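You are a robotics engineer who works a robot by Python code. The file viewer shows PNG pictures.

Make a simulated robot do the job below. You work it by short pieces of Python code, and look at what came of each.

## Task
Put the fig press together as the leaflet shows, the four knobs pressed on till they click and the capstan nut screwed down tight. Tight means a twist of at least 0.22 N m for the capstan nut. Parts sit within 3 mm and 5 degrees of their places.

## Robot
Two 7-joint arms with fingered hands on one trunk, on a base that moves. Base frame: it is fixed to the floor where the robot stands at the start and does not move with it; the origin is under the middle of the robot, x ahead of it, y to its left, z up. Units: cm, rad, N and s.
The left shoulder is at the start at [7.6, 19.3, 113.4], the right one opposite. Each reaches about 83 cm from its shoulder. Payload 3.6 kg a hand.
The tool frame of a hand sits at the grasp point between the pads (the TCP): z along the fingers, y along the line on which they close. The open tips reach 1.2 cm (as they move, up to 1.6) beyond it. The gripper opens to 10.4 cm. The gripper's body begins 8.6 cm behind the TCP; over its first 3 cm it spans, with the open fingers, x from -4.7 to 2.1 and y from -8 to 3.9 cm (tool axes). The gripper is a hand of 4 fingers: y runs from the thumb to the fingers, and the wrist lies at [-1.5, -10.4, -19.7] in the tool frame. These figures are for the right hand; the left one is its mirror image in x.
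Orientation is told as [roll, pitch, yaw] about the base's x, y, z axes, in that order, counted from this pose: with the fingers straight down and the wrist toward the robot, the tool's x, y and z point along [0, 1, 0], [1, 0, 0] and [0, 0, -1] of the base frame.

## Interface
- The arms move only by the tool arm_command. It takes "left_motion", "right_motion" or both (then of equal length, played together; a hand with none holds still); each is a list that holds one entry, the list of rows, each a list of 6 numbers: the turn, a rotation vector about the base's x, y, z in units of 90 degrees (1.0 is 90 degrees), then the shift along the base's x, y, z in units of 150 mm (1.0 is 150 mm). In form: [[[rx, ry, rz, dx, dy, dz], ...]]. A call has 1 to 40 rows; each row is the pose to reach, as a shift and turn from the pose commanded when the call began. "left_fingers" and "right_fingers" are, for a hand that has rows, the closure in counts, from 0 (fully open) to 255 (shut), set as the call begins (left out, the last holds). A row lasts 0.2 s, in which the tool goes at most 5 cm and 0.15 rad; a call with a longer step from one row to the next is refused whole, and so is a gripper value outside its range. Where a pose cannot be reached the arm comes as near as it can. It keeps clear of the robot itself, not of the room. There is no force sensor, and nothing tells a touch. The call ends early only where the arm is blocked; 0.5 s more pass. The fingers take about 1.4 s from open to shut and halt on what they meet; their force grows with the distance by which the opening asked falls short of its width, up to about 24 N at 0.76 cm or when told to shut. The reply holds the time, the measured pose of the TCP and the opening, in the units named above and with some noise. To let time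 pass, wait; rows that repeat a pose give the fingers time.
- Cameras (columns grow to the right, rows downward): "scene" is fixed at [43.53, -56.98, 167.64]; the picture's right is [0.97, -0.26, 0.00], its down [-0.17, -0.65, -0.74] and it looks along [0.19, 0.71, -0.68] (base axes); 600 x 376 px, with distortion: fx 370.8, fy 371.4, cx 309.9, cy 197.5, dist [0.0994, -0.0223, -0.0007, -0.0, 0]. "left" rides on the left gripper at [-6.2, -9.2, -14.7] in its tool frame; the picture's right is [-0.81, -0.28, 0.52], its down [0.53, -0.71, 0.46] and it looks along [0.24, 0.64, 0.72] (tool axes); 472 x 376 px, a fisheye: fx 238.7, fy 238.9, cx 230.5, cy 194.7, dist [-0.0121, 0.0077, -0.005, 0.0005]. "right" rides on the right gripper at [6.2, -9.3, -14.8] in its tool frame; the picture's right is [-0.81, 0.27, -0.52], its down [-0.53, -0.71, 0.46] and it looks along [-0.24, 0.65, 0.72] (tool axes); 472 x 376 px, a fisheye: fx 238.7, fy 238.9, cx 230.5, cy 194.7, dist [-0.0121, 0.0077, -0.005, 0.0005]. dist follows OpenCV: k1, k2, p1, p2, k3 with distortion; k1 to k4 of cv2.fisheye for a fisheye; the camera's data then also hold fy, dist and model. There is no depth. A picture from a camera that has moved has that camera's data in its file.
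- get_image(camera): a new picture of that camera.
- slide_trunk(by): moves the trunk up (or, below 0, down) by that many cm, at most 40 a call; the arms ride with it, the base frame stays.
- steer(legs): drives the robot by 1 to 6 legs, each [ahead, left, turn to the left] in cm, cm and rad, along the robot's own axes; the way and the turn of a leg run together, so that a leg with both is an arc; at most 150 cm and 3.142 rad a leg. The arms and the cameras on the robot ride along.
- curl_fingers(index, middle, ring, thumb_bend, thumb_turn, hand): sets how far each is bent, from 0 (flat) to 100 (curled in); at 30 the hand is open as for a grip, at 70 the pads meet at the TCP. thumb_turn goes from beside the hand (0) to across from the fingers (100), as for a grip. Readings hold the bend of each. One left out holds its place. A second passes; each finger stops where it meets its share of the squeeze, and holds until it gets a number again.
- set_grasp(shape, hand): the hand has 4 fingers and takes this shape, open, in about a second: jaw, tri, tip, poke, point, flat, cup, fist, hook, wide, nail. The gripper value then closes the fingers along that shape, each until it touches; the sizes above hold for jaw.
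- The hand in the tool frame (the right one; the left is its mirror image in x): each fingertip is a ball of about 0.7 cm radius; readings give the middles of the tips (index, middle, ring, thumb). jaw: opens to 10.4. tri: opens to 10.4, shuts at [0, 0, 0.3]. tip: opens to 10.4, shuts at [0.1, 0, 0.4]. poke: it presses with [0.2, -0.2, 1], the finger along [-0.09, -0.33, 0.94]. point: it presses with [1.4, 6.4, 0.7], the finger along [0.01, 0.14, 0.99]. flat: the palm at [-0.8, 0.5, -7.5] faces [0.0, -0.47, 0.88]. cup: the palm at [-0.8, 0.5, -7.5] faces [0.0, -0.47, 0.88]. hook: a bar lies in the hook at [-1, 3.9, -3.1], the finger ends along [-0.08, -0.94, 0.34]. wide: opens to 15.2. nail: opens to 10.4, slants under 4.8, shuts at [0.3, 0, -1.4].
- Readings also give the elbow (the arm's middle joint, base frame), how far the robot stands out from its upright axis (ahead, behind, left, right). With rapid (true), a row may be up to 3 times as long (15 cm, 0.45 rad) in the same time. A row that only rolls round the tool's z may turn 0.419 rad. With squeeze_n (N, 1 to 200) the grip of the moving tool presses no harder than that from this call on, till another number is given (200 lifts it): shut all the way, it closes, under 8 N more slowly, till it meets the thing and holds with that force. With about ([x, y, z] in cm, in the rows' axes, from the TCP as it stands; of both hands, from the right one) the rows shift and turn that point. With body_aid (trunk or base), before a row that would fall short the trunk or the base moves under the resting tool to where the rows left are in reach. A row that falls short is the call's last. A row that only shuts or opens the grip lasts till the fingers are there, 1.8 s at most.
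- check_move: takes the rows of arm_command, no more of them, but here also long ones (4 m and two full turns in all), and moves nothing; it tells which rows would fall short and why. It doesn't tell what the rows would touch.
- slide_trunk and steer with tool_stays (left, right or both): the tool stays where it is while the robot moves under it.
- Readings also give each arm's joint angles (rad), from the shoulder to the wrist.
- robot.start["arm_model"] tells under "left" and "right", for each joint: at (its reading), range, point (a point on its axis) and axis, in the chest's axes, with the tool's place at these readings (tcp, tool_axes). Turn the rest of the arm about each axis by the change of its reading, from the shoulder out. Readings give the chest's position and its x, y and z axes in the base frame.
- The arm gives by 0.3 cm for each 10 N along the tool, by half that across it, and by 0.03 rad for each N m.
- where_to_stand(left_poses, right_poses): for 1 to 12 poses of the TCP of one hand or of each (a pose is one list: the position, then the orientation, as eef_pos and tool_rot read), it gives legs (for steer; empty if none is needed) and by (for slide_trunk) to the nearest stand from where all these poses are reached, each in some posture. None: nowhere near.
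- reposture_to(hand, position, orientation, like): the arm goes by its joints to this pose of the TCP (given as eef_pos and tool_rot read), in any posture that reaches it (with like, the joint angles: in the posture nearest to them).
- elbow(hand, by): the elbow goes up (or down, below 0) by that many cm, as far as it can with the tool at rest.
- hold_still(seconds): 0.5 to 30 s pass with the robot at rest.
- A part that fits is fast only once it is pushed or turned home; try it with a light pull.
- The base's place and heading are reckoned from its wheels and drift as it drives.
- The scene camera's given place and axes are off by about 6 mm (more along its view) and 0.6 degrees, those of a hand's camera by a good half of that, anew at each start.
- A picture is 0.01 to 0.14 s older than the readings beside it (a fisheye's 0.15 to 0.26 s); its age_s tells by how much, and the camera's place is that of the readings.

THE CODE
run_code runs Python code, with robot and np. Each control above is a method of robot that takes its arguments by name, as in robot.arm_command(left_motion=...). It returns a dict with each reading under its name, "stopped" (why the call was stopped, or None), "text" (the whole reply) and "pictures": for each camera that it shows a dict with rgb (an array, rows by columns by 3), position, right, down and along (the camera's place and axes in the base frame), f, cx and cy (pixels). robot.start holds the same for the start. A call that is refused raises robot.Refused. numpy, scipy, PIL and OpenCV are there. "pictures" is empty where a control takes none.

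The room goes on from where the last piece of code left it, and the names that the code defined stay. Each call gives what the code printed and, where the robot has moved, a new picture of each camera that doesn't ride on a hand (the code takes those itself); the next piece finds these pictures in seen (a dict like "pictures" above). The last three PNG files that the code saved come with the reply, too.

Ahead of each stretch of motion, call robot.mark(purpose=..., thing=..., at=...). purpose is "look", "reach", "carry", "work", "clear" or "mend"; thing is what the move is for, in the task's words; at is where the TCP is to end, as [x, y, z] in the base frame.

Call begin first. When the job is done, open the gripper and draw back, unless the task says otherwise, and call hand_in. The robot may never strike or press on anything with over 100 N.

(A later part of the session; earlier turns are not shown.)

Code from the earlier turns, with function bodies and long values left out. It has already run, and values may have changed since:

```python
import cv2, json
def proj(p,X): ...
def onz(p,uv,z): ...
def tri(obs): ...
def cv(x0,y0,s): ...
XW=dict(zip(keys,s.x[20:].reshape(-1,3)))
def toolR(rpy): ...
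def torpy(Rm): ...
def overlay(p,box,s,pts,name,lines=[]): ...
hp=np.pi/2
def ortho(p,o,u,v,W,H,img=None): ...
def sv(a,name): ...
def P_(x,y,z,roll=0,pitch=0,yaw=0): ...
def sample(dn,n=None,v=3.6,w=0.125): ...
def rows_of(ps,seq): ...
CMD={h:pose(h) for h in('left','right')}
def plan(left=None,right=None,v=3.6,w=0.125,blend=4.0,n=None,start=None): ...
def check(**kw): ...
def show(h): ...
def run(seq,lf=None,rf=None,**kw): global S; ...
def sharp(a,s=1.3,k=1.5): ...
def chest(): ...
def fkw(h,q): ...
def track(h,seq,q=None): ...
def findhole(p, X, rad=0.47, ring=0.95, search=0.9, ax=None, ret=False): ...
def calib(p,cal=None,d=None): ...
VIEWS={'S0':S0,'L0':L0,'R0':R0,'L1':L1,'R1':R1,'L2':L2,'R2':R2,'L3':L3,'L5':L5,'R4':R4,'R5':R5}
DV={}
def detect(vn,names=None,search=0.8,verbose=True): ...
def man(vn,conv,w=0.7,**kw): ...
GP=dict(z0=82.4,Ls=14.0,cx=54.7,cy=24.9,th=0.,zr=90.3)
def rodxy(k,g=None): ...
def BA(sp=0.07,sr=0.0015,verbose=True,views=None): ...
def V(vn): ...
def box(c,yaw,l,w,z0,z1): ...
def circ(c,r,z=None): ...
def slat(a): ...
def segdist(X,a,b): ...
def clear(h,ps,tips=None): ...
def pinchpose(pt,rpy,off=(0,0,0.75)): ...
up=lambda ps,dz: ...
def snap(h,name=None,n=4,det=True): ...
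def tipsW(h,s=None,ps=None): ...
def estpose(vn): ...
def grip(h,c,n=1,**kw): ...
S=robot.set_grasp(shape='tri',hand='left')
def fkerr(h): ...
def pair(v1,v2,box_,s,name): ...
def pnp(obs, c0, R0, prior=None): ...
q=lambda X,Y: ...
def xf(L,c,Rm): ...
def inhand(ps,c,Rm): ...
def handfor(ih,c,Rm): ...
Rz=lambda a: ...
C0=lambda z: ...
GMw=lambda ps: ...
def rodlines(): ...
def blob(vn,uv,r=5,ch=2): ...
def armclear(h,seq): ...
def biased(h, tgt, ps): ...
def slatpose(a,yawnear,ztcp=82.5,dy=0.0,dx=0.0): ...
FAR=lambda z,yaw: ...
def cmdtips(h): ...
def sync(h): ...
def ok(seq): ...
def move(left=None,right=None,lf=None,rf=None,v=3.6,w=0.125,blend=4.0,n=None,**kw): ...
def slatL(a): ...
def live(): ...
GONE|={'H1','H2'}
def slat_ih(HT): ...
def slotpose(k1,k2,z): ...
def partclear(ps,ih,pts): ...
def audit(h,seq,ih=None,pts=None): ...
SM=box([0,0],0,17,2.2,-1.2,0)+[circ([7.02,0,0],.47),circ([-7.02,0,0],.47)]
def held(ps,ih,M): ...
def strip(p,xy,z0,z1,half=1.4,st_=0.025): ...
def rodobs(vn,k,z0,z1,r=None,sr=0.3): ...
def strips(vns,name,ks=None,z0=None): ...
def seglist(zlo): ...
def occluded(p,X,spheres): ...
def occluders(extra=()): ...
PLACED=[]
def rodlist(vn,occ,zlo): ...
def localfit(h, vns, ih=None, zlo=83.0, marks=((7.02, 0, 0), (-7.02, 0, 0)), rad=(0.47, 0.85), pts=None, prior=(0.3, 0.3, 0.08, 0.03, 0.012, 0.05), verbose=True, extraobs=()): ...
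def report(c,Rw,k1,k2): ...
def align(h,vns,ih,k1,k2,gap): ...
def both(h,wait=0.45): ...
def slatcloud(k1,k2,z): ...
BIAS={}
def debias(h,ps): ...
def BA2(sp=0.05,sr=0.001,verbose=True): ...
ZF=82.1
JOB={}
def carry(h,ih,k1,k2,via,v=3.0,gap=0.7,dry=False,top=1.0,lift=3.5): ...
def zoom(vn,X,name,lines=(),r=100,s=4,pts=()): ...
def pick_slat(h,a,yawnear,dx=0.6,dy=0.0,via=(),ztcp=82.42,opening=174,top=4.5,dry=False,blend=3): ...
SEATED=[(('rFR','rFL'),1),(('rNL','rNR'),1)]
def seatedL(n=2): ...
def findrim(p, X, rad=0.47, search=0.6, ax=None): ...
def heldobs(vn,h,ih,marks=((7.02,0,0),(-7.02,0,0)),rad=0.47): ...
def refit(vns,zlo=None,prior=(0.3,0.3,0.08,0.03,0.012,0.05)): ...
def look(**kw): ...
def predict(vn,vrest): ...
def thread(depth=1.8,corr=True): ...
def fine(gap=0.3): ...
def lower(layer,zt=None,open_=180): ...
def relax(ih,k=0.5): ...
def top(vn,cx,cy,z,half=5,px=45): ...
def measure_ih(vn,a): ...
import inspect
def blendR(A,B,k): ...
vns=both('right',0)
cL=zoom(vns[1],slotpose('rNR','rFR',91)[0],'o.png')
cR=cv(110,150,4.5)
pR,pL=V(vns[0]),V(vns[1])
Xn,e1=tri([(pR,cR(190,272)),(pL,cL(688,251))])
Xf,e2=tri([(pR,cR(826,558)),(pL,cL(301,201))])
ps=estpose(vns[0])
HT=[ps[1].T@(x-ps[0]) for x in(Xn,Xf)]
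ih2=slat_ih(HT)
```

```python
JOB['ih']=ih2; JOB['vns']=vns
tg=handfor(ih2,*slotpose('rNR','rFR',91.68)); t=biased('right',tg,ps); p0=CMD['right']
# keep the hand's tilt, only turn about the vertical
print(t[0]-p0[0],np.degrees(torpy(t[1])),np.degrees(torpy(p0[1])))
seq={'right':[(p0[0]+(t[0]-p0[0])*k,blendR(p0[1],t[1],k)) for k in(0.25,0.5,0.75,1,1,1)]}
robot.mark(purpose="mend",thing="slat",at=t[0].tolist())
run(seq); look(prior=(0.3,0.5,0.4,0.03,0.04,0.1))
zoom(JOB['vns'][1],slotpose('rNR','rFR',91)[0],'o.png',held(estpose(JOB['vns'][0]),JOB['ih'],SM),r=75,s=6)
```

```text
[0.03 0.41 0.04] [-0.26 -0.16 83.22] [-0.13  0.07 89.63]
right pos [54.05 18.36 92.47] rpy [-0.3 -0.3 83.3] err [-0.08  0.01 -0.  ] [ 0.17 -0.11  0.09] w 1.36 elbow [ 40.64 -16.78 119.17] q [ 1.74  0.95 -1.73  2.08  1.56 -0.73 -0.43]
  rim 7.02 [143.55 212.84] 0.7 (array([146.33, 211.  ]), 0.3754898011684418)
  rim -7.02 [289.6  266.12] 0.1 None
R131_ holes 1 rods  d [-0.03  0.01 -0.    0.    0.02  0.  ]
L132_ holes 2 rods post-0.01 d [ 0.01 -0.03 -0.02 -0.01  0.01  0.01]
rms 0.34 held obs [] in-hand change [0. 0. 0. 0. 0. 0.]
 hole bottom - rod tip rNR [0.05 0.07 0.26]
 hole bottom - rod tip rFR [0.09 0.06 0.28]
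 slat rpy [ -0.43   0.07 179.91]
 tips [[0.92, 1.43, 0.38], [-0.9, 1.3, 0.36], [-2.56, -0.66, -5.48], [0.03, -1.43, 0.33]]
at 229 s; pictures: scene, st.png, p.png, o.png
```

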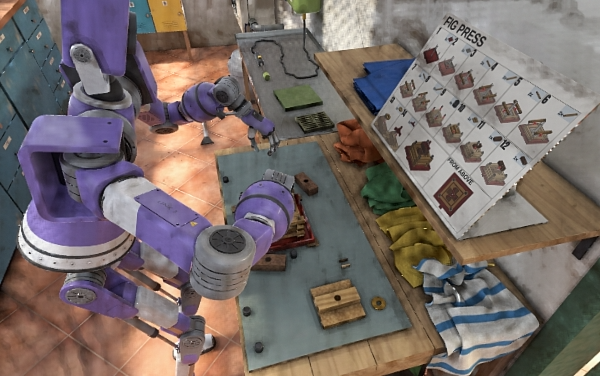

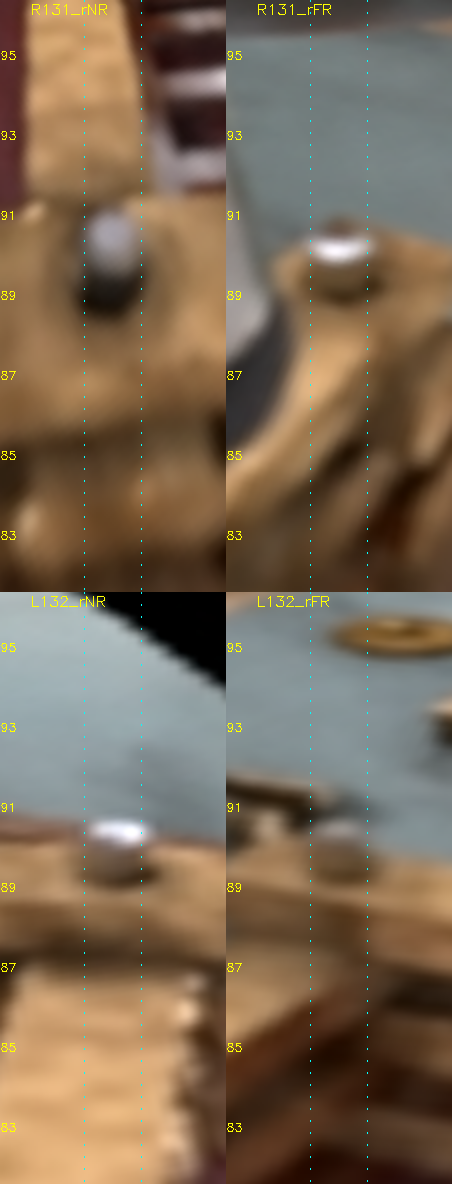

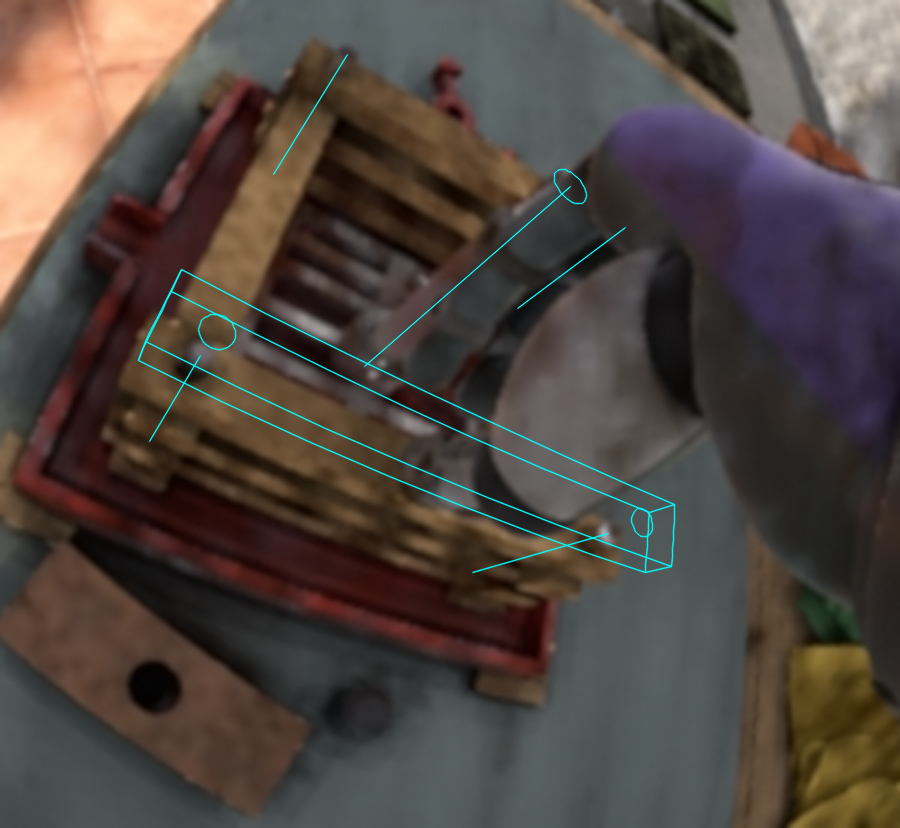

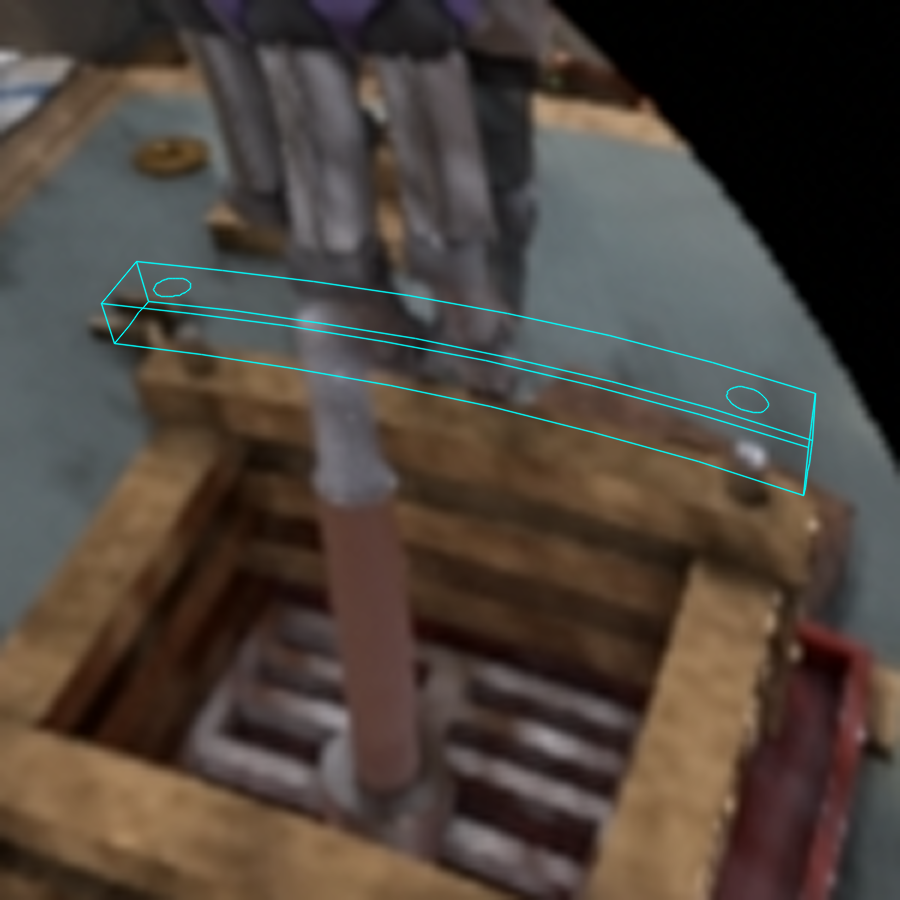

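```python
PLACED.append(slatcloud('rNR','rFR',ZF+7.2)); SEATED.append((('rNR','rFR'),6))
def kviews(X,maxd=30,vs=None):
    out=[]
    for v in (vs or VIEWS):
        if v=='S0': continue
        try: p=V(v)
        except Exception: continue
        d=np.linalg.norm(X-p['position']); uv=proj(p,X)[0]
        if d<maxd and (X-p['position'])@p['along']>0.3*d and 20<uv[0]<452 and 15<uv[1]<361 and np.hypot(uv[0]-230,uv[1]-195)<240: out.append((round(d,1),v))
    return sorted(out)
def facing(vn,X,half=2.0,n=200):
    # view-facing plane through X, world-up kept up
    p=V(vn); d=X-p['position']; d/=np.linalg.norm(d); r=np.cross(d,[0,0,1.]); r/=np.linalg.norm(r); u=np.cross(r,d)
    return ortho(p,X-r*half+u*half,2*half*r,-2*half*u,n,n),np.degrees(np.arcsin(-d[2]))
rows=[]
for k in ['kn1','kn2','kn3','kn4']:
    X=np.r_[XW[k][:2],82.0]; kv=kviews(X,36); print(k,kv[:14])
    ims=[]
    for d,v in kv[:6]:
        a,el=facing(v,X); a=np.clip((a/255.)**0.7*300,0,255).astype(np.uint8).copy(); cv2.putText(a,f"{v} {d} e{el:.0f}",(2,12),0,0.4,(255,255,0),1); ims.append(a)
    while len(ims)<6: ims.append(np.zeros((200,200,3),np.uint8))
    rows.append(np.hstack(ims))
sv(np.vstack(rows),'o.png')
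```

```text
kn1 [(np.float64(15.6), 'L73_'), (np.float64(17.6), 'L52_')]
kn2 [(np.float64(18.7), 'R33_'), (np.float64(20.5), 'R31_'), (np.float64(21.4), 'R60_'), (np.float64(24.3), 'R68_'), (np.float64(24.5), 'R66_'), (np.float64(24.8), 'R124_'), (np.float64(25.1), 'R64_'), (np.float64(25.4), 'R95_'), (np.float64(26.0), 'L29_'), (np.float64(26.5), 'R71_'), (np.float64(26.8), 'L27_'), (np.float64(26.9), 'R90_'), (np.float64(27.3), 'R125_'), (np.float64(27.3), 'R127_')]
kn3 [(np.float64(15.6), 'R124_'), (np.float64(17.4), 'R90_'), (np.float64(35.2), 'R4')]
code122:20: RuntimeWarning: invalid value encountered in power
  a,el=facing(v,X); a=np.clip((a/255.)**0.7*300,0,255).astype(np.uint8).copy(); cv2.putText(a,f"{v} {d} e{el:.0f}",(2,12),0,0.4,(255,255,0),1); ims.append(a)
code122:20: RuntimeWarning: invalid value encountered in cast
  a,el=facing(v,X); a=np.clip((a/255.)**0.7*300,0,255).astype(np.uint8).copy(); cv2.putText(a,f"{v} {d} e{el:.0f}",(2,12),0,0.4,(255,255,0),1); ims.append(a)
kn4 [(np.float64(23.5), 'R90_')]
at 229 s; pictures: o.png
```

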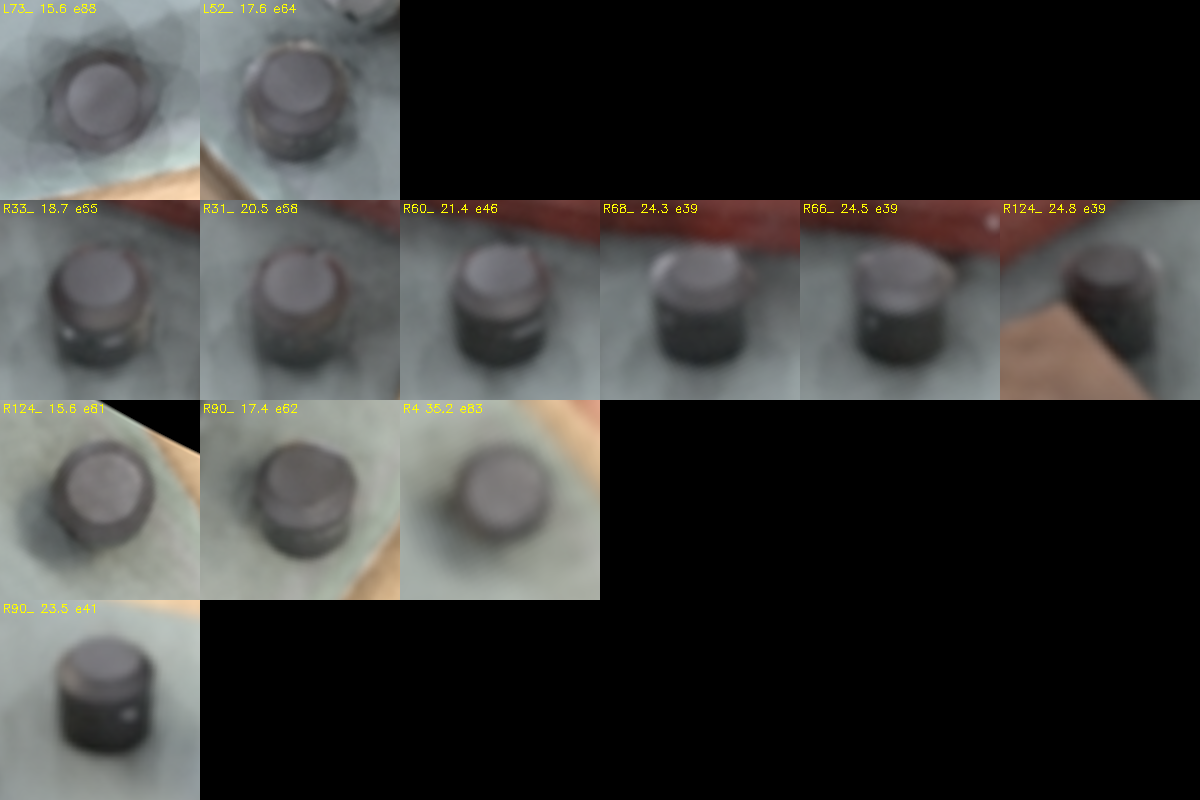

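```python
from scipy.ndimage import map_coordinates
from scipy.optimize import minimize
KP=dict(R=0.93,r=0.68,H=1.8,h=1.36)
def knob_edges(p,c,Rw=np.eye(3),P=None,n=28):
    """contour points (3D), outward image normal helper points, weights for a knob whose bottom centre is c"""
    P=P or KP; d=Rw.T@(p['position']-c); a0=np.arctan2(d[1],d[0]); E=[]
    for a in np.linspace(-np.pi,np.pi,n,endpoint=False):
        e=np.array([np.cos(a0+a),np.sin(a0+a),0]); z=np.array([0,0,1.])
        E.append((e*P['r']+z*P['H'],e*0.1,'top'))
        if abs(a)<1.5: E.append((e*P['R'],e*0.1,'bot'))
        E.append((e*P['R']+z*P['h'],e*0.1,'sh' if abs(a)<1.5 else 'shb'))
    for s in(-1,1):
        e=np.array([np.cos(a0+s*1.52),np.sin(a0+s*1.52),0])
        for zz in np.linspace(0.1,P['h']-0.1,6): E.append((e*P['R']+[0,0,zz],e*0.1,'side'))
    X=np.array([e[0] for e in E]); N=np.array([e[1] for e in E]); return c+X@Rw.T,N@Rw.T,np.array([e[2] for e in E])
def gray(p):
    if 'g' not in p: p['g']=np.log(p['f32'].astype(float).mean(2)+15)
    return p['g']
def samp(g,uv): return map_coordinates(g,[uv[:,1],uv[:,0]],order=3,prefilter=False,mode='nearest')
def knob_score(p,g,c,Rw=np.eye(3),P=None,mask=None,W=dict(top=-0.7,bot=1,sh=-0.4,shb=0.7,side=1)):
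    X,N,T=knob_edges(p,c,Rw,P); uv=proj(p,X); n=proj(p,X+N)-uv; n/=np.linalg.norm(n,axis=1)[:,None]+1e-9
    d=samp(g,uv+0.7*n)-samp(g,uv-0.7*n); w=np.array([W[t] for t in T])
    if mask is not None: w=w*mask(X,uv)
    return (d*w).sum()
def KL(c,Rw=np.eye(3)): return [c+np.array(l)@Rw.T for l in (circ(np.array([0,0,0.]),KP['R']),circ(np.array([0,0,KP['h']]),KP['R']),circ(np.array([0,0,KP['H']]),KP['r']))]
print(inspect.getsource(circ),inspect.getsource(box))
KV={'kn1':['L73_','L52_'],'kn2':['R33_','R31_','R60_','R68_','R66_'],'kn3':['R124_','R90_'],'kn4':['R90_']}
PV={v:V(v) for k in KV for v in KV[k]}; G={v:np.log(PV[v]['f32'].astype(float).mean(2)+15) for v in PV}
KN={}
for k in KV:
    f=lambda x:-sum(knob_score(PV[v],G[v],np.r_[x,81.14]) for v in KV[k])
    x0=min([XW[k][:2]+[a,b] for a in np.arange(-.5,.51,.125) for b in np.arange(-.5,.51,.125)],key=f)
    KN[k]=minimize(f,x0,method='Nelder-Mead',options=dict(initial_simplex=x0+np.array([[0,0],[.1,0],[0,.1]]))).x
    per=[]
    for v in KV[k]:
        fv=lambda x:-knob_score(PV[v],G[v],np.r_[x,81.14]); per.append(minimize(fv,KN[k],method='Nelder-Mead',options=dict(initial_simplex=KN[k]+np.array([[0,0],[.1,0],[0,.1]]))).x-KN[k])
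    print(k,KN[k],np.round(per,2).tolist())
def f(x): return -sum(knob_score(PV[v],G[v],np.r_[KN[k],81.14],P=dict(zip('RrHh',x))) for k in KV for v in KV[k])
x0=np.array([.93,.68,1.8,1.36]); print(minimize(f,x0,method='Nelder-Mead',options=dict(initial_simplex=np.vstack([x0,x0+0.05*np.eye(4)]))).x)
sv(np.hstack([top('R131_',57,11,83.9,half=7,px=40),top('R33_',57,11,82.5,half=7,px=40)]),'o.png')
```

```text
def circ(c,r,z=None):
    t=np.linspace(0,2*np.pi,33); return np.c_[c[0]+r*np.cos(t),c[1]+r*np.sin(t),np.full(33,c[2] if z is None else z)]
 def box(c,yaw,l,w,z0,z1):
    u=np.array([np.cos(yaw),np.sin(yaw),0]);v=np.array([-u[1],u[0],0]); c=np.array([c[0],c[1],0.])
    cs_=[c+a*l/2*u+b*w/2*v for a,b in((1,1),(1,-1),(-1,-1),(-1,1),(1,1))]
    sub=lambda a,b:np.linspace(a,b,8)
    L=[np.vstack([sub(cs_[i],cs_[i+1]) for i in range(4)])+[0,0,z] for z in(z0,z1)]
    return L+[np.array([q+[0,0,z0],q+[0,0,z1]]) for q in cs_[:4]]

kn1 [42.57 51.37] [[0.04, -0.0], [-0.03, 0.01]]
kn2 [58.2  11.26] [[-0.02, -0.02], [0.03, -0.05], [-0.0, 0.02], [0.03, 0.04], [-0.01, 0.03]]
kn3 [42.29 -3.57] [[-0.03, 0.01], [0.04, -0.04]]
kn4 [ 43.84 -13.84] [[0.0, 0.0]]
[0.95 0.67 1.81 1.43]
at 229 s; pictures: o.png
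```

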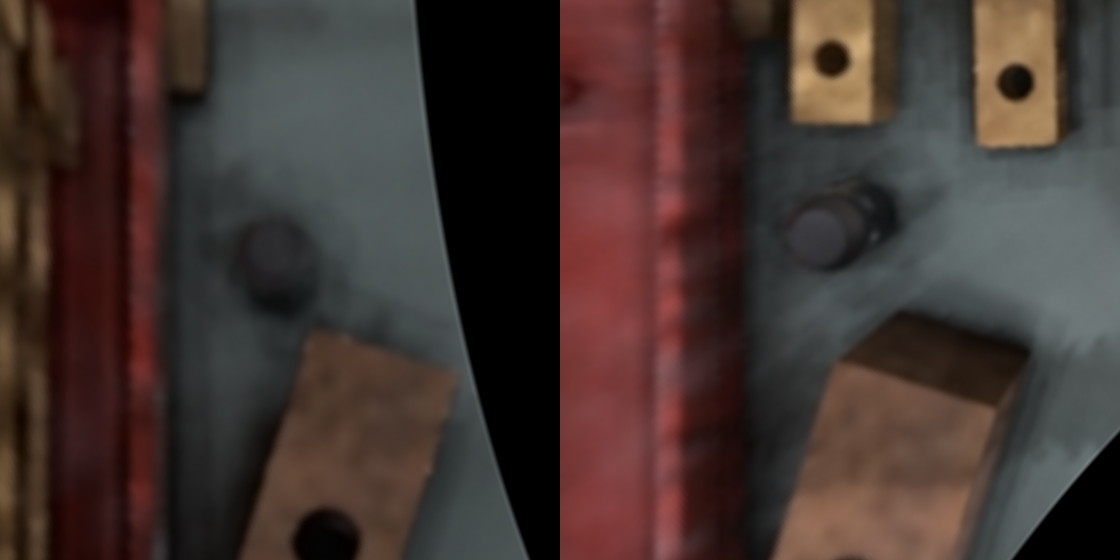

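```python
KP=dict(R=0.95,r=0.67,H=1.81,h=1.43)
def pick_knob(h,k,yaw,via=(),dy=0.1,ztcp=82.5,opening=184,top=4.0,dry=False,blend=3):
    Rm=toolR([0,0,yaw]); g=debias(h,(np.r_[KN[k],ztcp]+Rm@[0,dy,0],Rm))
    seq=plan(**{h:list(via)+[up(g,top),up(g,1.5)]},blend=blend); seq[h]+=[up(g,0.6),g]; audit(h,seq); good=ok(seq)
    if dry: print([np.round(s[0],1).tolist() for s in seq[h]]); return good
    if not good: raise RuntimeError('reach')
    robot.mark(purpose="reach",thing="knob",at=g[0].tolist())
    run(seq,**{h[0]+'f':opening}); print(' tips',S[h+'_fingertips'])
    grip(h,255,n=4); print(' tips',S[h+'_fingertips']); GONE.add(k)
    vn=snap(h); localfit(h,[vn],zlo=89.6); JOB['vq']=vn; JOB['h']=h; JOB['kn']=k
    zoom(vn,np.r_[KN[k],82],'p.png',KL(np.r_[KN[k],81.14]),r=45,s=9)
print(BIAS)
t=CMD['right']
print(pick_knob('right','kn2',hp,via=[P_(56.5,13,92.5,0,0,hp)],dy=0,top=7,dry=True))
```

```text
{'right': array([ 0.14,  0.15, -0.11]), 'left': array([0.03, 0.01, 0.01])}
right hand [3.1, 4.6, 4.0, 3.1, 3.0, 2.6, 2.5, 2.4]
[[54.8, 16.8, 92.5], [56.0, 14.2, 92.4], [57.6, 11.9, 90.6], [58.3, 11.1, 87.5], [58.3, 11.1, 85.1], [58.3, 11.1, 83.9], [58.3, 11.1, 83.0], [58.3, 11.1, 82.4]]
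True
at 229 s; pictures: scene
```

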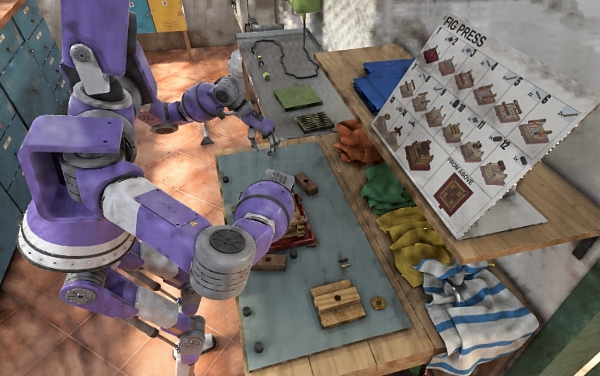

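```python
pick_knob('right','kn2',hp,via=[P_(56.5,13,92.5,0,0,hp)],dy=0,top=7)
```

```text
right hand [3.1, 4.6, 4.0, 3.1, 3.0, 2.6, 2.5, 2.4]
right pos [58.49 11.32 83.26] rpy [-0.6 -1.2 89.9] err [0.15 0.21 0.87] [ 1.2  -0.57 -0.11] w 2.9 elbow [ 39.56 -16.22 114.72] q [ 1.51  0.93 -1.67  1.65  1.92 -0.76 -1.17]
 tips [[0.89, 2.04, 0.41], [-0.87, 1.61, 0.1], [-2.56, -0.66, -5.48], [-0.01, -2.18, 0.27]]
right pos [58.37 11.21 82.57] rpy [-0.1 -0.2 89.9] err [0.03 0.1  0.18] [ 0.17 -0.06 -0.1 ] w 0.85 elbow [ 39.8  -16.23 114.53] q [ 1.51  0.92 -1.68  1.64  1.91 -0.76 -1.15]
 tips [[0.88, 1.25, 0.53], [-0.88, 0.64, 0.33], [-2.44, -0.62, -5.9], [-0.09, -1.45, 0.26]]
R133_ holes 1 rods  d [ 0.03  0.01  0.    0.   -0.01 -0.01]
rms 0.13 held obs [] in-hand change
at 233 s; pictures: scene, p.png
```

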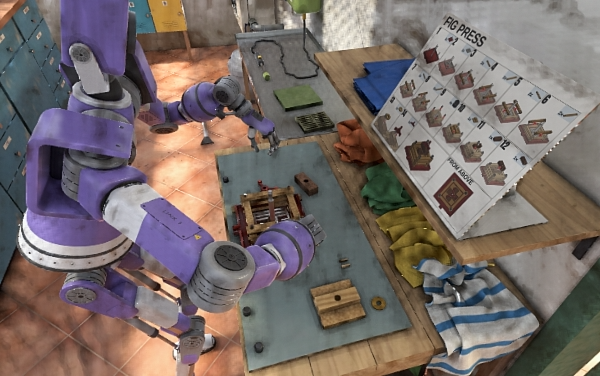

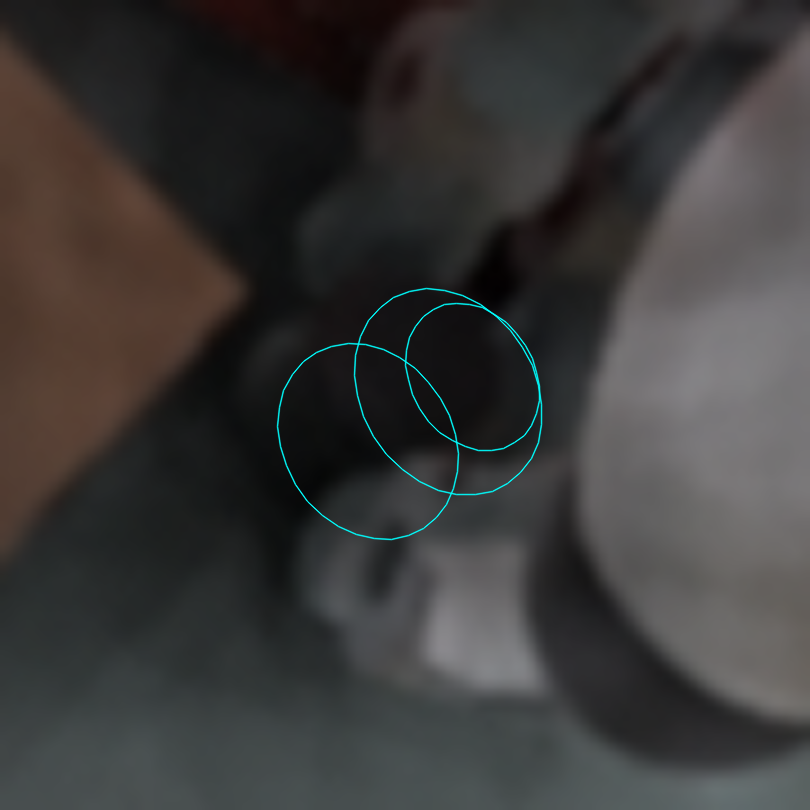

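```python
def bright(vn,X,name,lines=(),r=45,s=9,gam=0.5,pts=(),n=1):
    p=dict(V(vn)); f=np.clip(p['f32'],0,255)/255.; c=proj(p,X)[0]; x0=int(np.clip(c[0]-r,0,472-2*r)); y0=int(np.clip(c[1]-r,0,376-2*r))
    w=f[y0:y0+2*r,x0:x0+2*r]; lo,hi=np.percentile(w,0.5),np.percentile(w,97)
    p['f32']=(np.clip((f-lo*0.8)/(hi-lo*0.8),0,1)**gam*255).astype(np.float32); p['rgb']=p['f32'].astype(np.uint8)
    overlay(p,(x0,y0,x0+2*r,y0+2*r),s,list(pts),name,list(lines)); return cv(x0,y0,s)
vn=snap('right',n=16); DV[vn]=DV[JOB['vq']].copy(); ps=estpose(vn)
bright(vn,np.r_[KN['kn2'],82],'p.png',pts=[(x,'') for x in tipsW('right',ps=ps)])
bright(vn,np.r_[KN['kn2'],82],'o.png',r=150,s=3,gam=0.7)
```

```text
at 233 s; pictures: p.png, o.png
```

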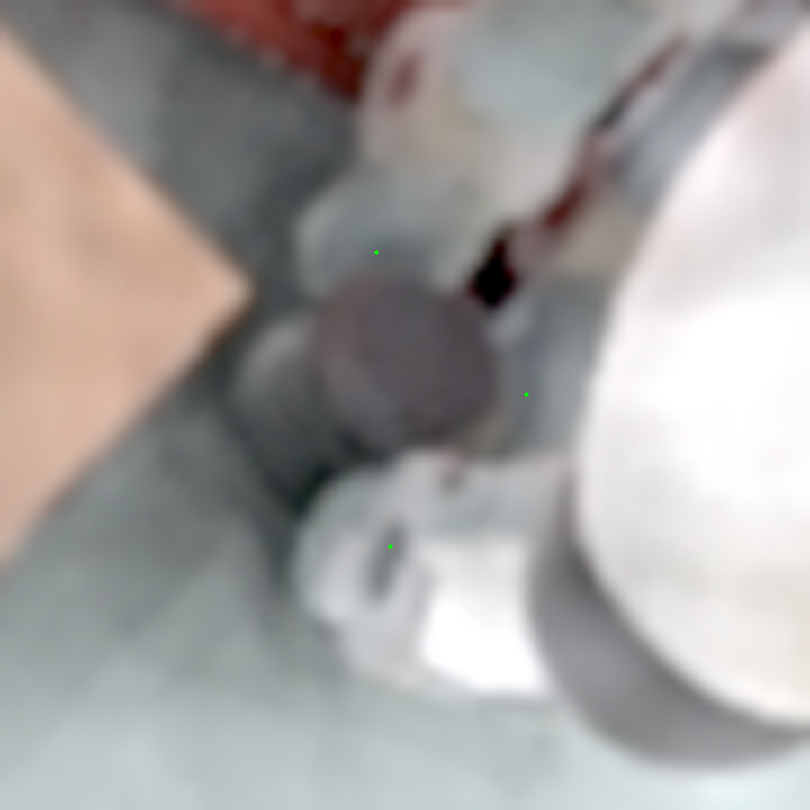

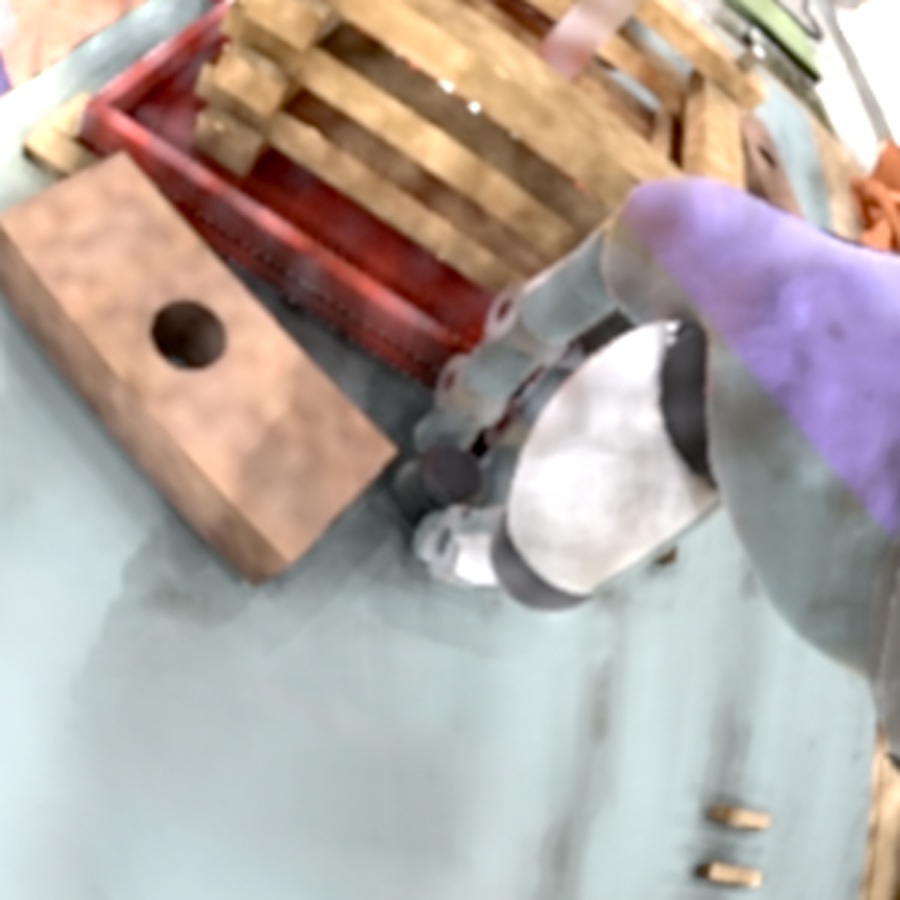

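```python
c=bright(vn,np.r_[KN['kn2'],82],'p.png'); X=np.ravel(onz(V(vn),c(406,363)[None],81.14+1.45)); print(X,ps[0],ps[1].T@(X-ps[0]))
bright(vn,np.r_[KN['kn2'],82],'p.png',KL(np.r_[X[:2],81.14]))
print(GP)
```

```text
[57.72 11.25 82.59] [58.18 11.23 82.55] [ 0.46  0.02 -0.04]
{'z0': np.float64(82.33904629872673), 'Ls': np.float64(14.005917248760671), 'cx': np.float64(54.74066995781347), 'cy': np.float64(25.058748550702933), 'th': np.float64(-0.0005398069006472455), 'zr': np.float64(90.35286068164255)}
at 233 s; pictures: p.png
```

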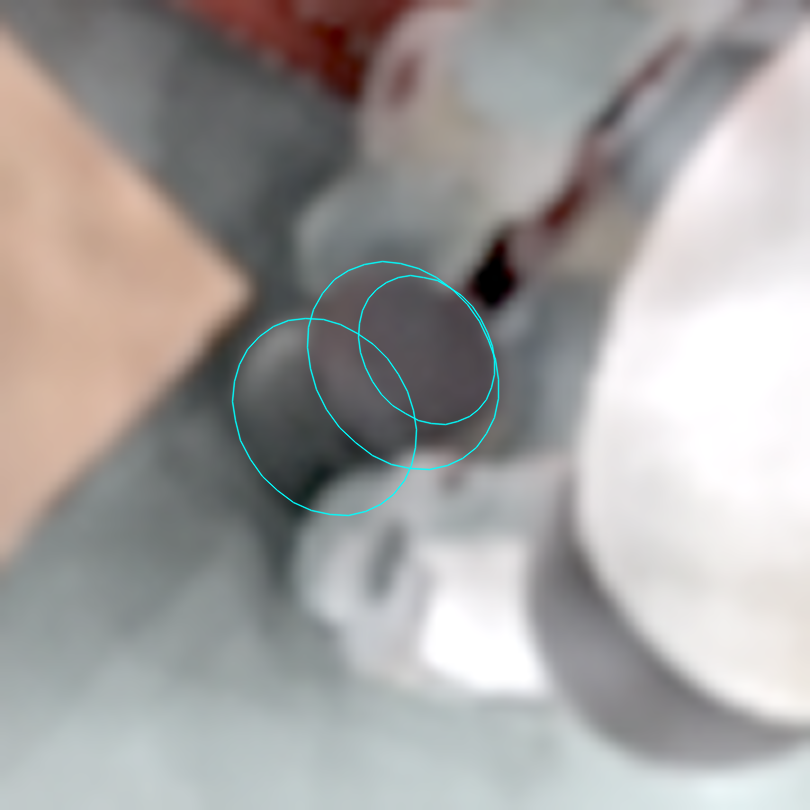

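```python
KN['kn2']=X[:2]; t=CMD['right']; t2=(t[0]+[-0.46,0.05,0],t[1])
robot.mark(purpose="mend",thing="knob",at=t2[0].tolist())
run({'right':[t,t,t2,t2]},rf=196); print(S['right_fingertips'])
grip('right',255,n=4); print(S['right_fingertips'])
vn=snap('right',n=12); localfit('right',[vn],zlo=89.6); ps=estpose(vn); JOB['vq']=vn
c=bright(vn,np.r_[KN['kn2'],82],'p.png',KL(np.r_[KN['kn2'],81.14]),pts=[(x,'') for x in tipsW('right',ps=ps)])
```

```text
right pos [58.26 10.4  82.55] rpy [-0.3 -0.3 89.1] err [ 0.38 -0.76  0.16] [ 0.34 -0.29 -0.91] w 2.46 elbow [ 39.33 -16.58 114.79] q [ 1.51  0.94 -1.68  1.66  1.9  -0.75 -1.15]
[[0.91, 1.85, 0.42], [-0.93, 1.61, 0.39], [-2.59, -0.75, -5.48], [0.01, -2.02, 0.31]]
right pos [57.86 11.08 82.59] rpy [ 0.  -0.1 90.2] err [-0.02 -0.08  0.2 ] [0.11 0.   0.18] w 0.5 elbow [ 39.54 -16.16 114.65] q [ 1.51  0.93 -1.69  1.66  1.9  -0.76 -1.15]
[[0.59, 1.57, 0.43], [-0.97, -0.47, -0.19], [-2.48, -0.57, -6.52], [0.03, -0.98, 0.09]]
R135_ holes 1 rods  d [ 0.07  0.07  0.03  0.03 -0.02 -0.01]
rms 0.39 held obs [] in-hand change
at 237 s; pictures: scene, p.png
```

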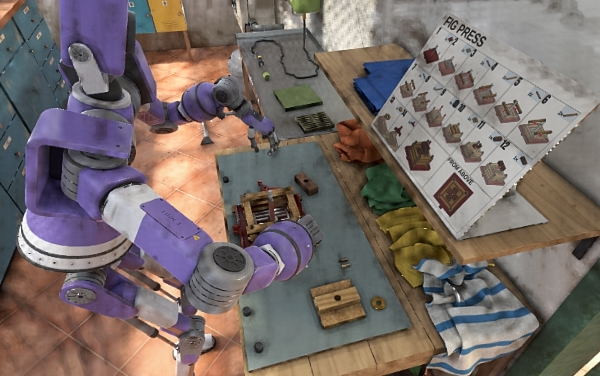

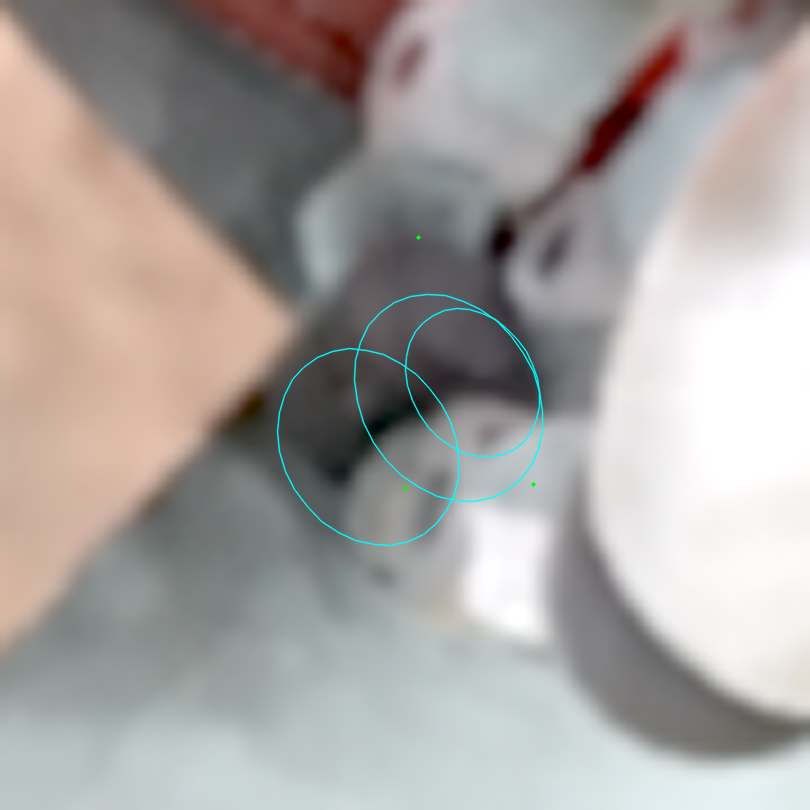

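```python
vl=snap('left'); DV[vl]=DV['L132_'].copy(); zoom(vl,np.array([54.7,25,88]),'o.png',rodlines()+seatedL(2),r=110,s=4)
t=CMD['right']; d=np.array([1.4,-2.3,0]); 
seq={'right':[(t[0]+d*k+[0,0,z],t[1]) for k,z in((0.1,0.2),(0.45,0.25),(0.8,0.2),(1,0.0),(1,0))]}
robot.mark(purpose="mend",thing="knob",at=(t[0]+d).tolist())
run(seq); print(S['right_fingertips'])
vn=snap('right',n=12); localfit('right',[vn],zlo=89.6); ps=estpose(vn); JOB['vq']=vn
X=ps[0]+ps[1]@[0.25,0.35,0]
c=bright(vn,np.r_[X[:2],82],'p.png',KL(np.r_[X[:2],81.14]),pts=[(x,'') for x in tipsW('right',ps=ps)]); print(ps[0],X)
```

```text
right pos [59.48  8.95 82.45] rpy [ 0.  -0.2 90.1] err [0.2  0.09 0.06] [0.23 0.   0.07] w 0.28 elbow [ 39.45 -16.57 114.57] q [ 1.5   0.93 -1.64  1.57  1.96 -0.81 -1.25]
[[1.27, 1.22, 0.53], [-0.97, -0.47, -0.19], [-2.48, -0.38, -6.59], [0.03, -0.99, 0.19]]
R137_ holes 1 rods  d [-0.12  0.08  0.08  0.04  0.03  0.02]
rms 0.63 held obs [] in-hand change 
[59.31  9.08 82.6 ] [59.06  9.43 82.6 ]
at 238 s; pictures: scene, o.png, p.png
```

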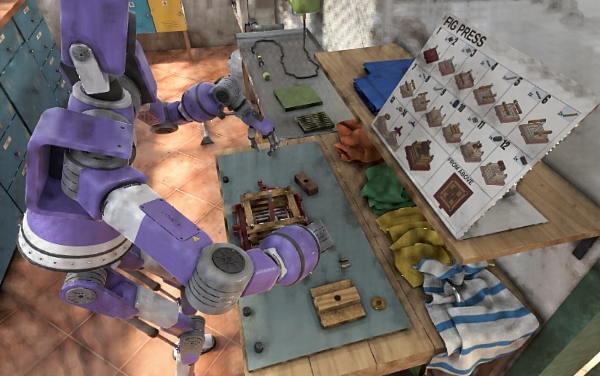

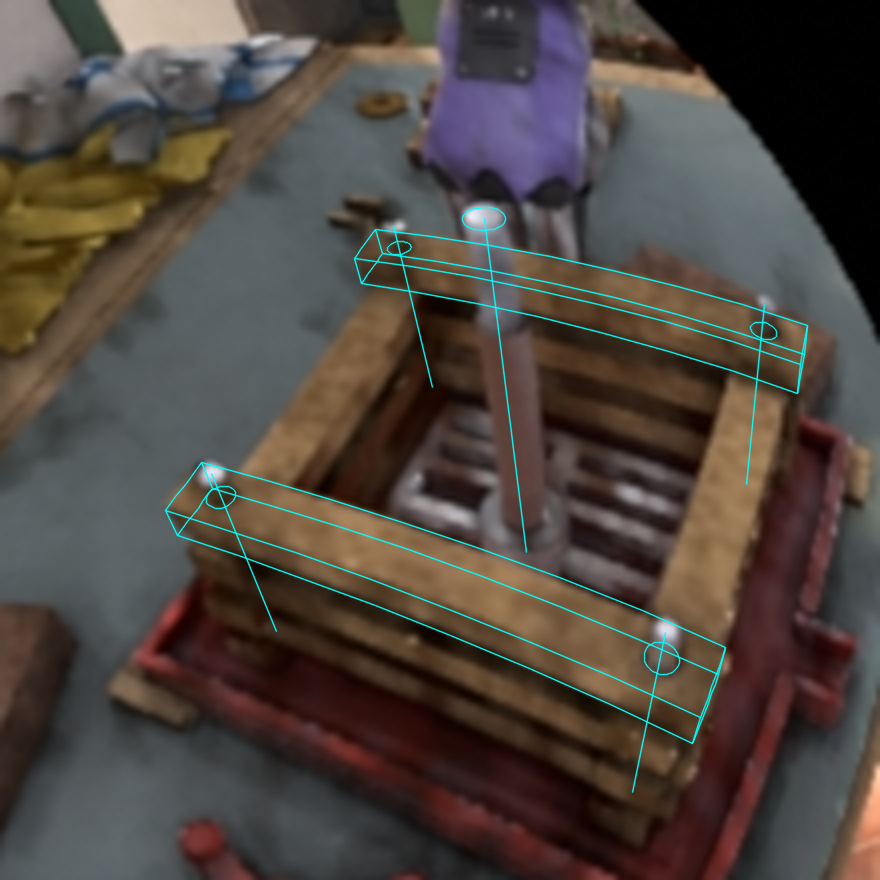

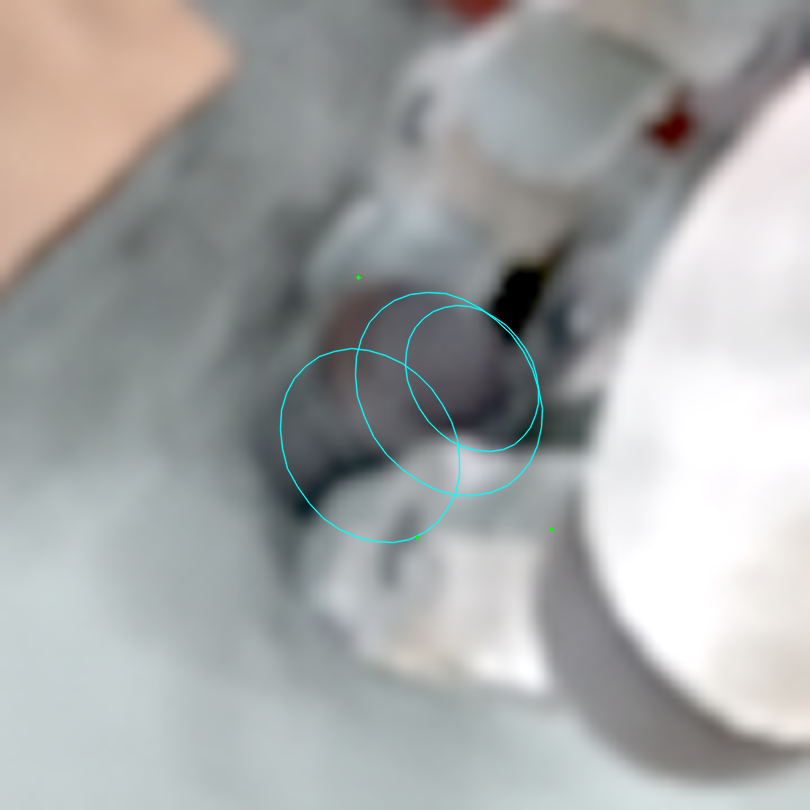

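```python
grip('right',182,n=2,squeeze_n=7); print(S['right_fingertips'])
vn=snap('right',n=12); localfit('right',[vn],zlo=89.6); ps=estpose(vn); JOB['vq']=vn
p=V(vn); g=np.log(p['f32'].astype(float).mean(2)+15); X=ps[0]+ps[1]@[0.5,0.3,0]
f=lambda x:-knob_score(p,g,np.r_[x,81.14])
x0=min([X[:2]+[a,b] for a in np.arange(-.8,.81,.1) for b in np.arange(-.8,.81,.1)],key=f); x=minimize(f,x0,method='Nelder-Mead',options=dict(initial_simplex=x0+np.array([[0,0],[.1,0],[0,.1]]))).x
print(x,ps[1].T@(np.r_[x,82.2]-ps[0]))
c=bright(vn,np.r_[X[:2],82],'p.png',KL(np.r_[x,81.14]),pts=[(x_,'') for x_ in tipsW('right',ps=ps)])
```

```text
right pos [59.37  9.06 82.42] rpy [ 0.   0.  90.1] err [0.09 0.2  0.03] [0.   0.   0.07] w 3.09 elbow [ 39.45 -16.57 114.57] q [ 1.5   0.93 -1.65  1.57  1.96 -0.81 -1.25]
[[0.79, 2.26, 0.41], [-0.92, 2.18, 0.4], [-2.5, -0.69, -5.49], [-0.01, -2.15, 0.12]]
R138_ holes 1 rods  d [-0.1   0.04  0.05  0.02  0.03  0.02]
rms 0.45 held obs [] in-hand change 
[58.83  8.74] [ 0.39 -0.33  0.18]
at 240 s; pictures: scene, p.png
```

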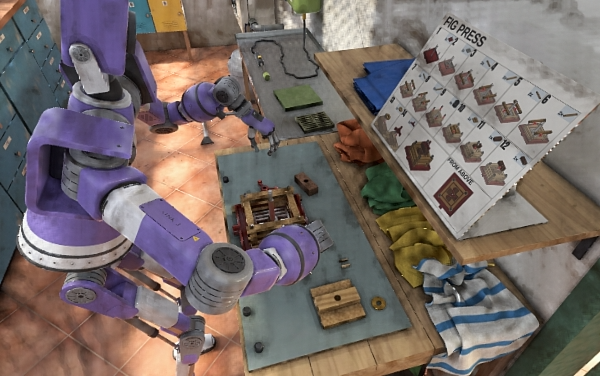

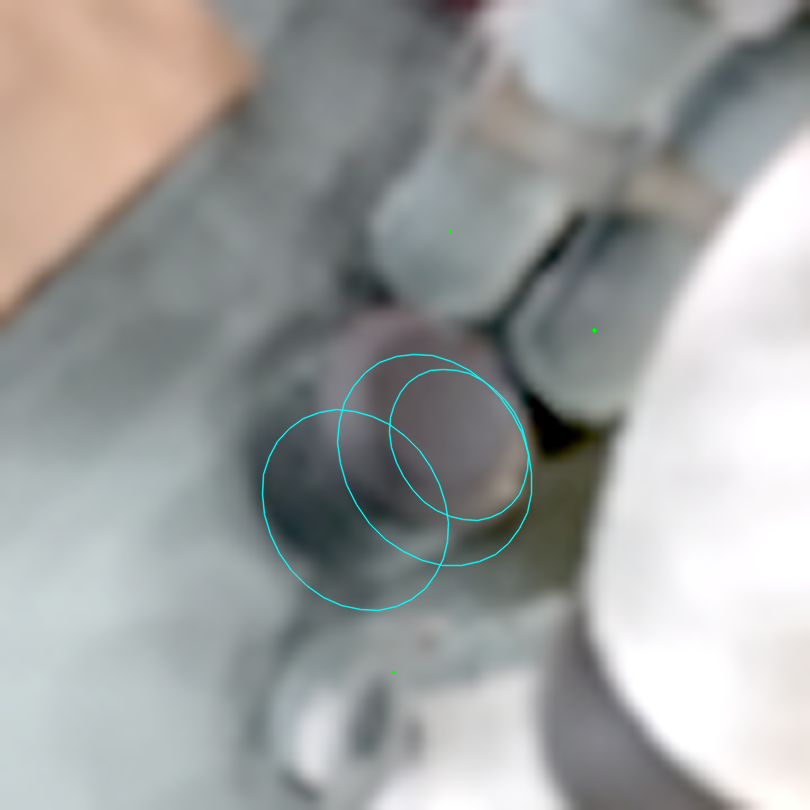

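```python
def chroma(p):
    f=cv2.GaussianBlur(p['f32'].astype(np.float32),(0,0),0.6)+6; return (np.log(f[...,0])*0.65+np.log(f[...,2])*0.35-np.log(f[...,1])).astype(np.float32)
def knobtop(p,X,search=0.8,rad=0.93):
    st_=0.04; ring=1.3; n=int((search+ring)/st_)+1; g=np.arange(-n,n+1)*st_; A,B=np.meshgrid(g,g)
    m=proj(p,X+np.c_[A.ravel(),B.ravel(),0*A.ravel()]).reshape(len(g),len(g),2).astype(np.float32)
    im=cv2.remap(chroma(p),m[...,0],m[...,1],cv2.INTER_CUBIC); k=int(ring/st_); a,b=np.meshgrid(np.arange(-k,k+1)*st_,np.arange(-k,k+1)*st_); r=np.hypot(a,b)
    T=cv2.GaussianBlur((r<rad).astype(np.float32),(0,0),3); cc=np.nan_to_num(cv2.matchTemplate(im,T,cv2.TM_CCOEFF_NORMED,mask=(r<=ring).astype(np.float32)),nan=-1,posinf=-1,neginf=-1)
    j,i=np.unravel_index(cc.argmax(),cc.shape); return X+[g[k]+i*st_,g[k]+j*st_,0],float(cc.max())
Y,sc=knobtop(p,np.r_[x,82.59]); Ym=np.ravel(onz(p,c(423,419)[None],82.59)); print(Y,sc,Ym,ps[1].T@(Y-ps[0]),ps[1].T@(Ym-ps[0]))
c=bright(vn,np.r_[X[:2],82],'p.png',KL(np.r_[Y[:2],81.14]))
```

```text
[58.55  9.1  82.59] 0.8881815671920776 [58.58  9.   82.59] [ 0.67  0.03 -0.21] [ 0.63 -0.08 -0.21]
at 240 s; pictures: p.png
```

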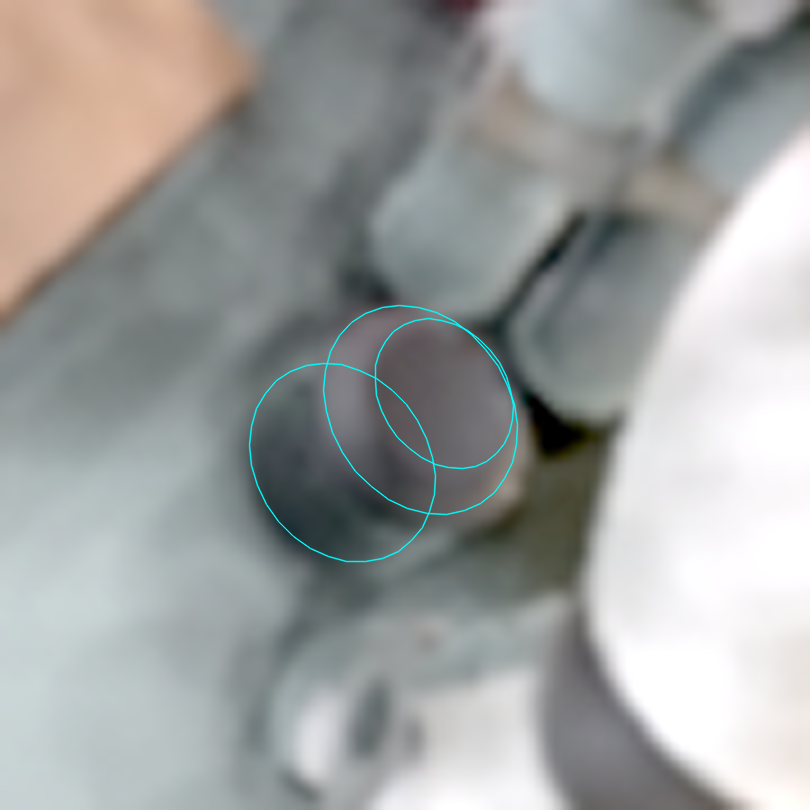

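```python
KN['kn2']=(Y[:2]*0.3+Ym[:2]*0.7); e=ps[1].T@(np.r_[KN['kn2'],ps[0][2]]-ps[0])-[-0.04,-0.1,0]; e[2]=0
t=CMD['right']; t2=(t[0]+t[1]@e+[0,0,0.08],t[1]); print(e)
run({'right':[t2,t2]}); grip('right',222,n=4,squeeze_n=7); print(S['right_fingertips'])
def kmeas(h,zk=None,X=None,name='p.png'):
    vn=snap(h,n=12); localfit(h,[vn],zlo=89.6); ps=estpose(vn); p=V(vn)
    X=ps[0]+ps[1]@[0,-0.1,0] if X is None else X.copy(); X[2]=zk if zk is not None else X[2]
    Y,sc=knobtop(p,X,search=0.6); print('knob shoulder',Y,round(sc,2),'tool',ps[1].T@(Y-ps[0]))
    c=bright(vn,X-[0,0,0.6],name,KL(Y-[0,0,1.45]),pts=[(x_,'') for x_ in tipsW(h,ps=ps)]); return vn,ps,Y,c
vn,ps,Y,c=kmeas('right',82.59)
```

```text
[0.68 0.05 0.  ]
right pos [58.68  8.99 82.36] rpy [ 0.   0.  90.1] err [ 0.08  0.08 -0.11] [0.   0.   0.07] w 2.95 elbow [ 39.16 -16.73 115.21] q [ 1.52  0.95 -1.69  1.61  1.96 -0.79 -1.23]
right pos [58.71  9.01 82.36] rpy [-0.1  0.  90.1] err [ 0.11  0.1  -0.11] [ 0.   -0.11  0.07] w 1.44 elbow [ 39.16 -16.73 115.21] q [ 1.52  0.95 -1.69  1.61  1.96 -0.79 -1.23]
[[0.83, 1.23, 0.39], [-0.96, 1.53, 0.42], [-2.46, -0.62, -6.29], [-0.01, -1.46, 0.31]]
R139_ holes 1 rods  d [-0.08  0.04  0.04  0.02  0.02  0.02]
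rms 0.38 held obs [] in-hand change 
knob shoulder [58.66  9.27 82.59] 0.85 tool [-0.12  0.14 -0.14]
at 243 s; pictures: scene, p.png
```

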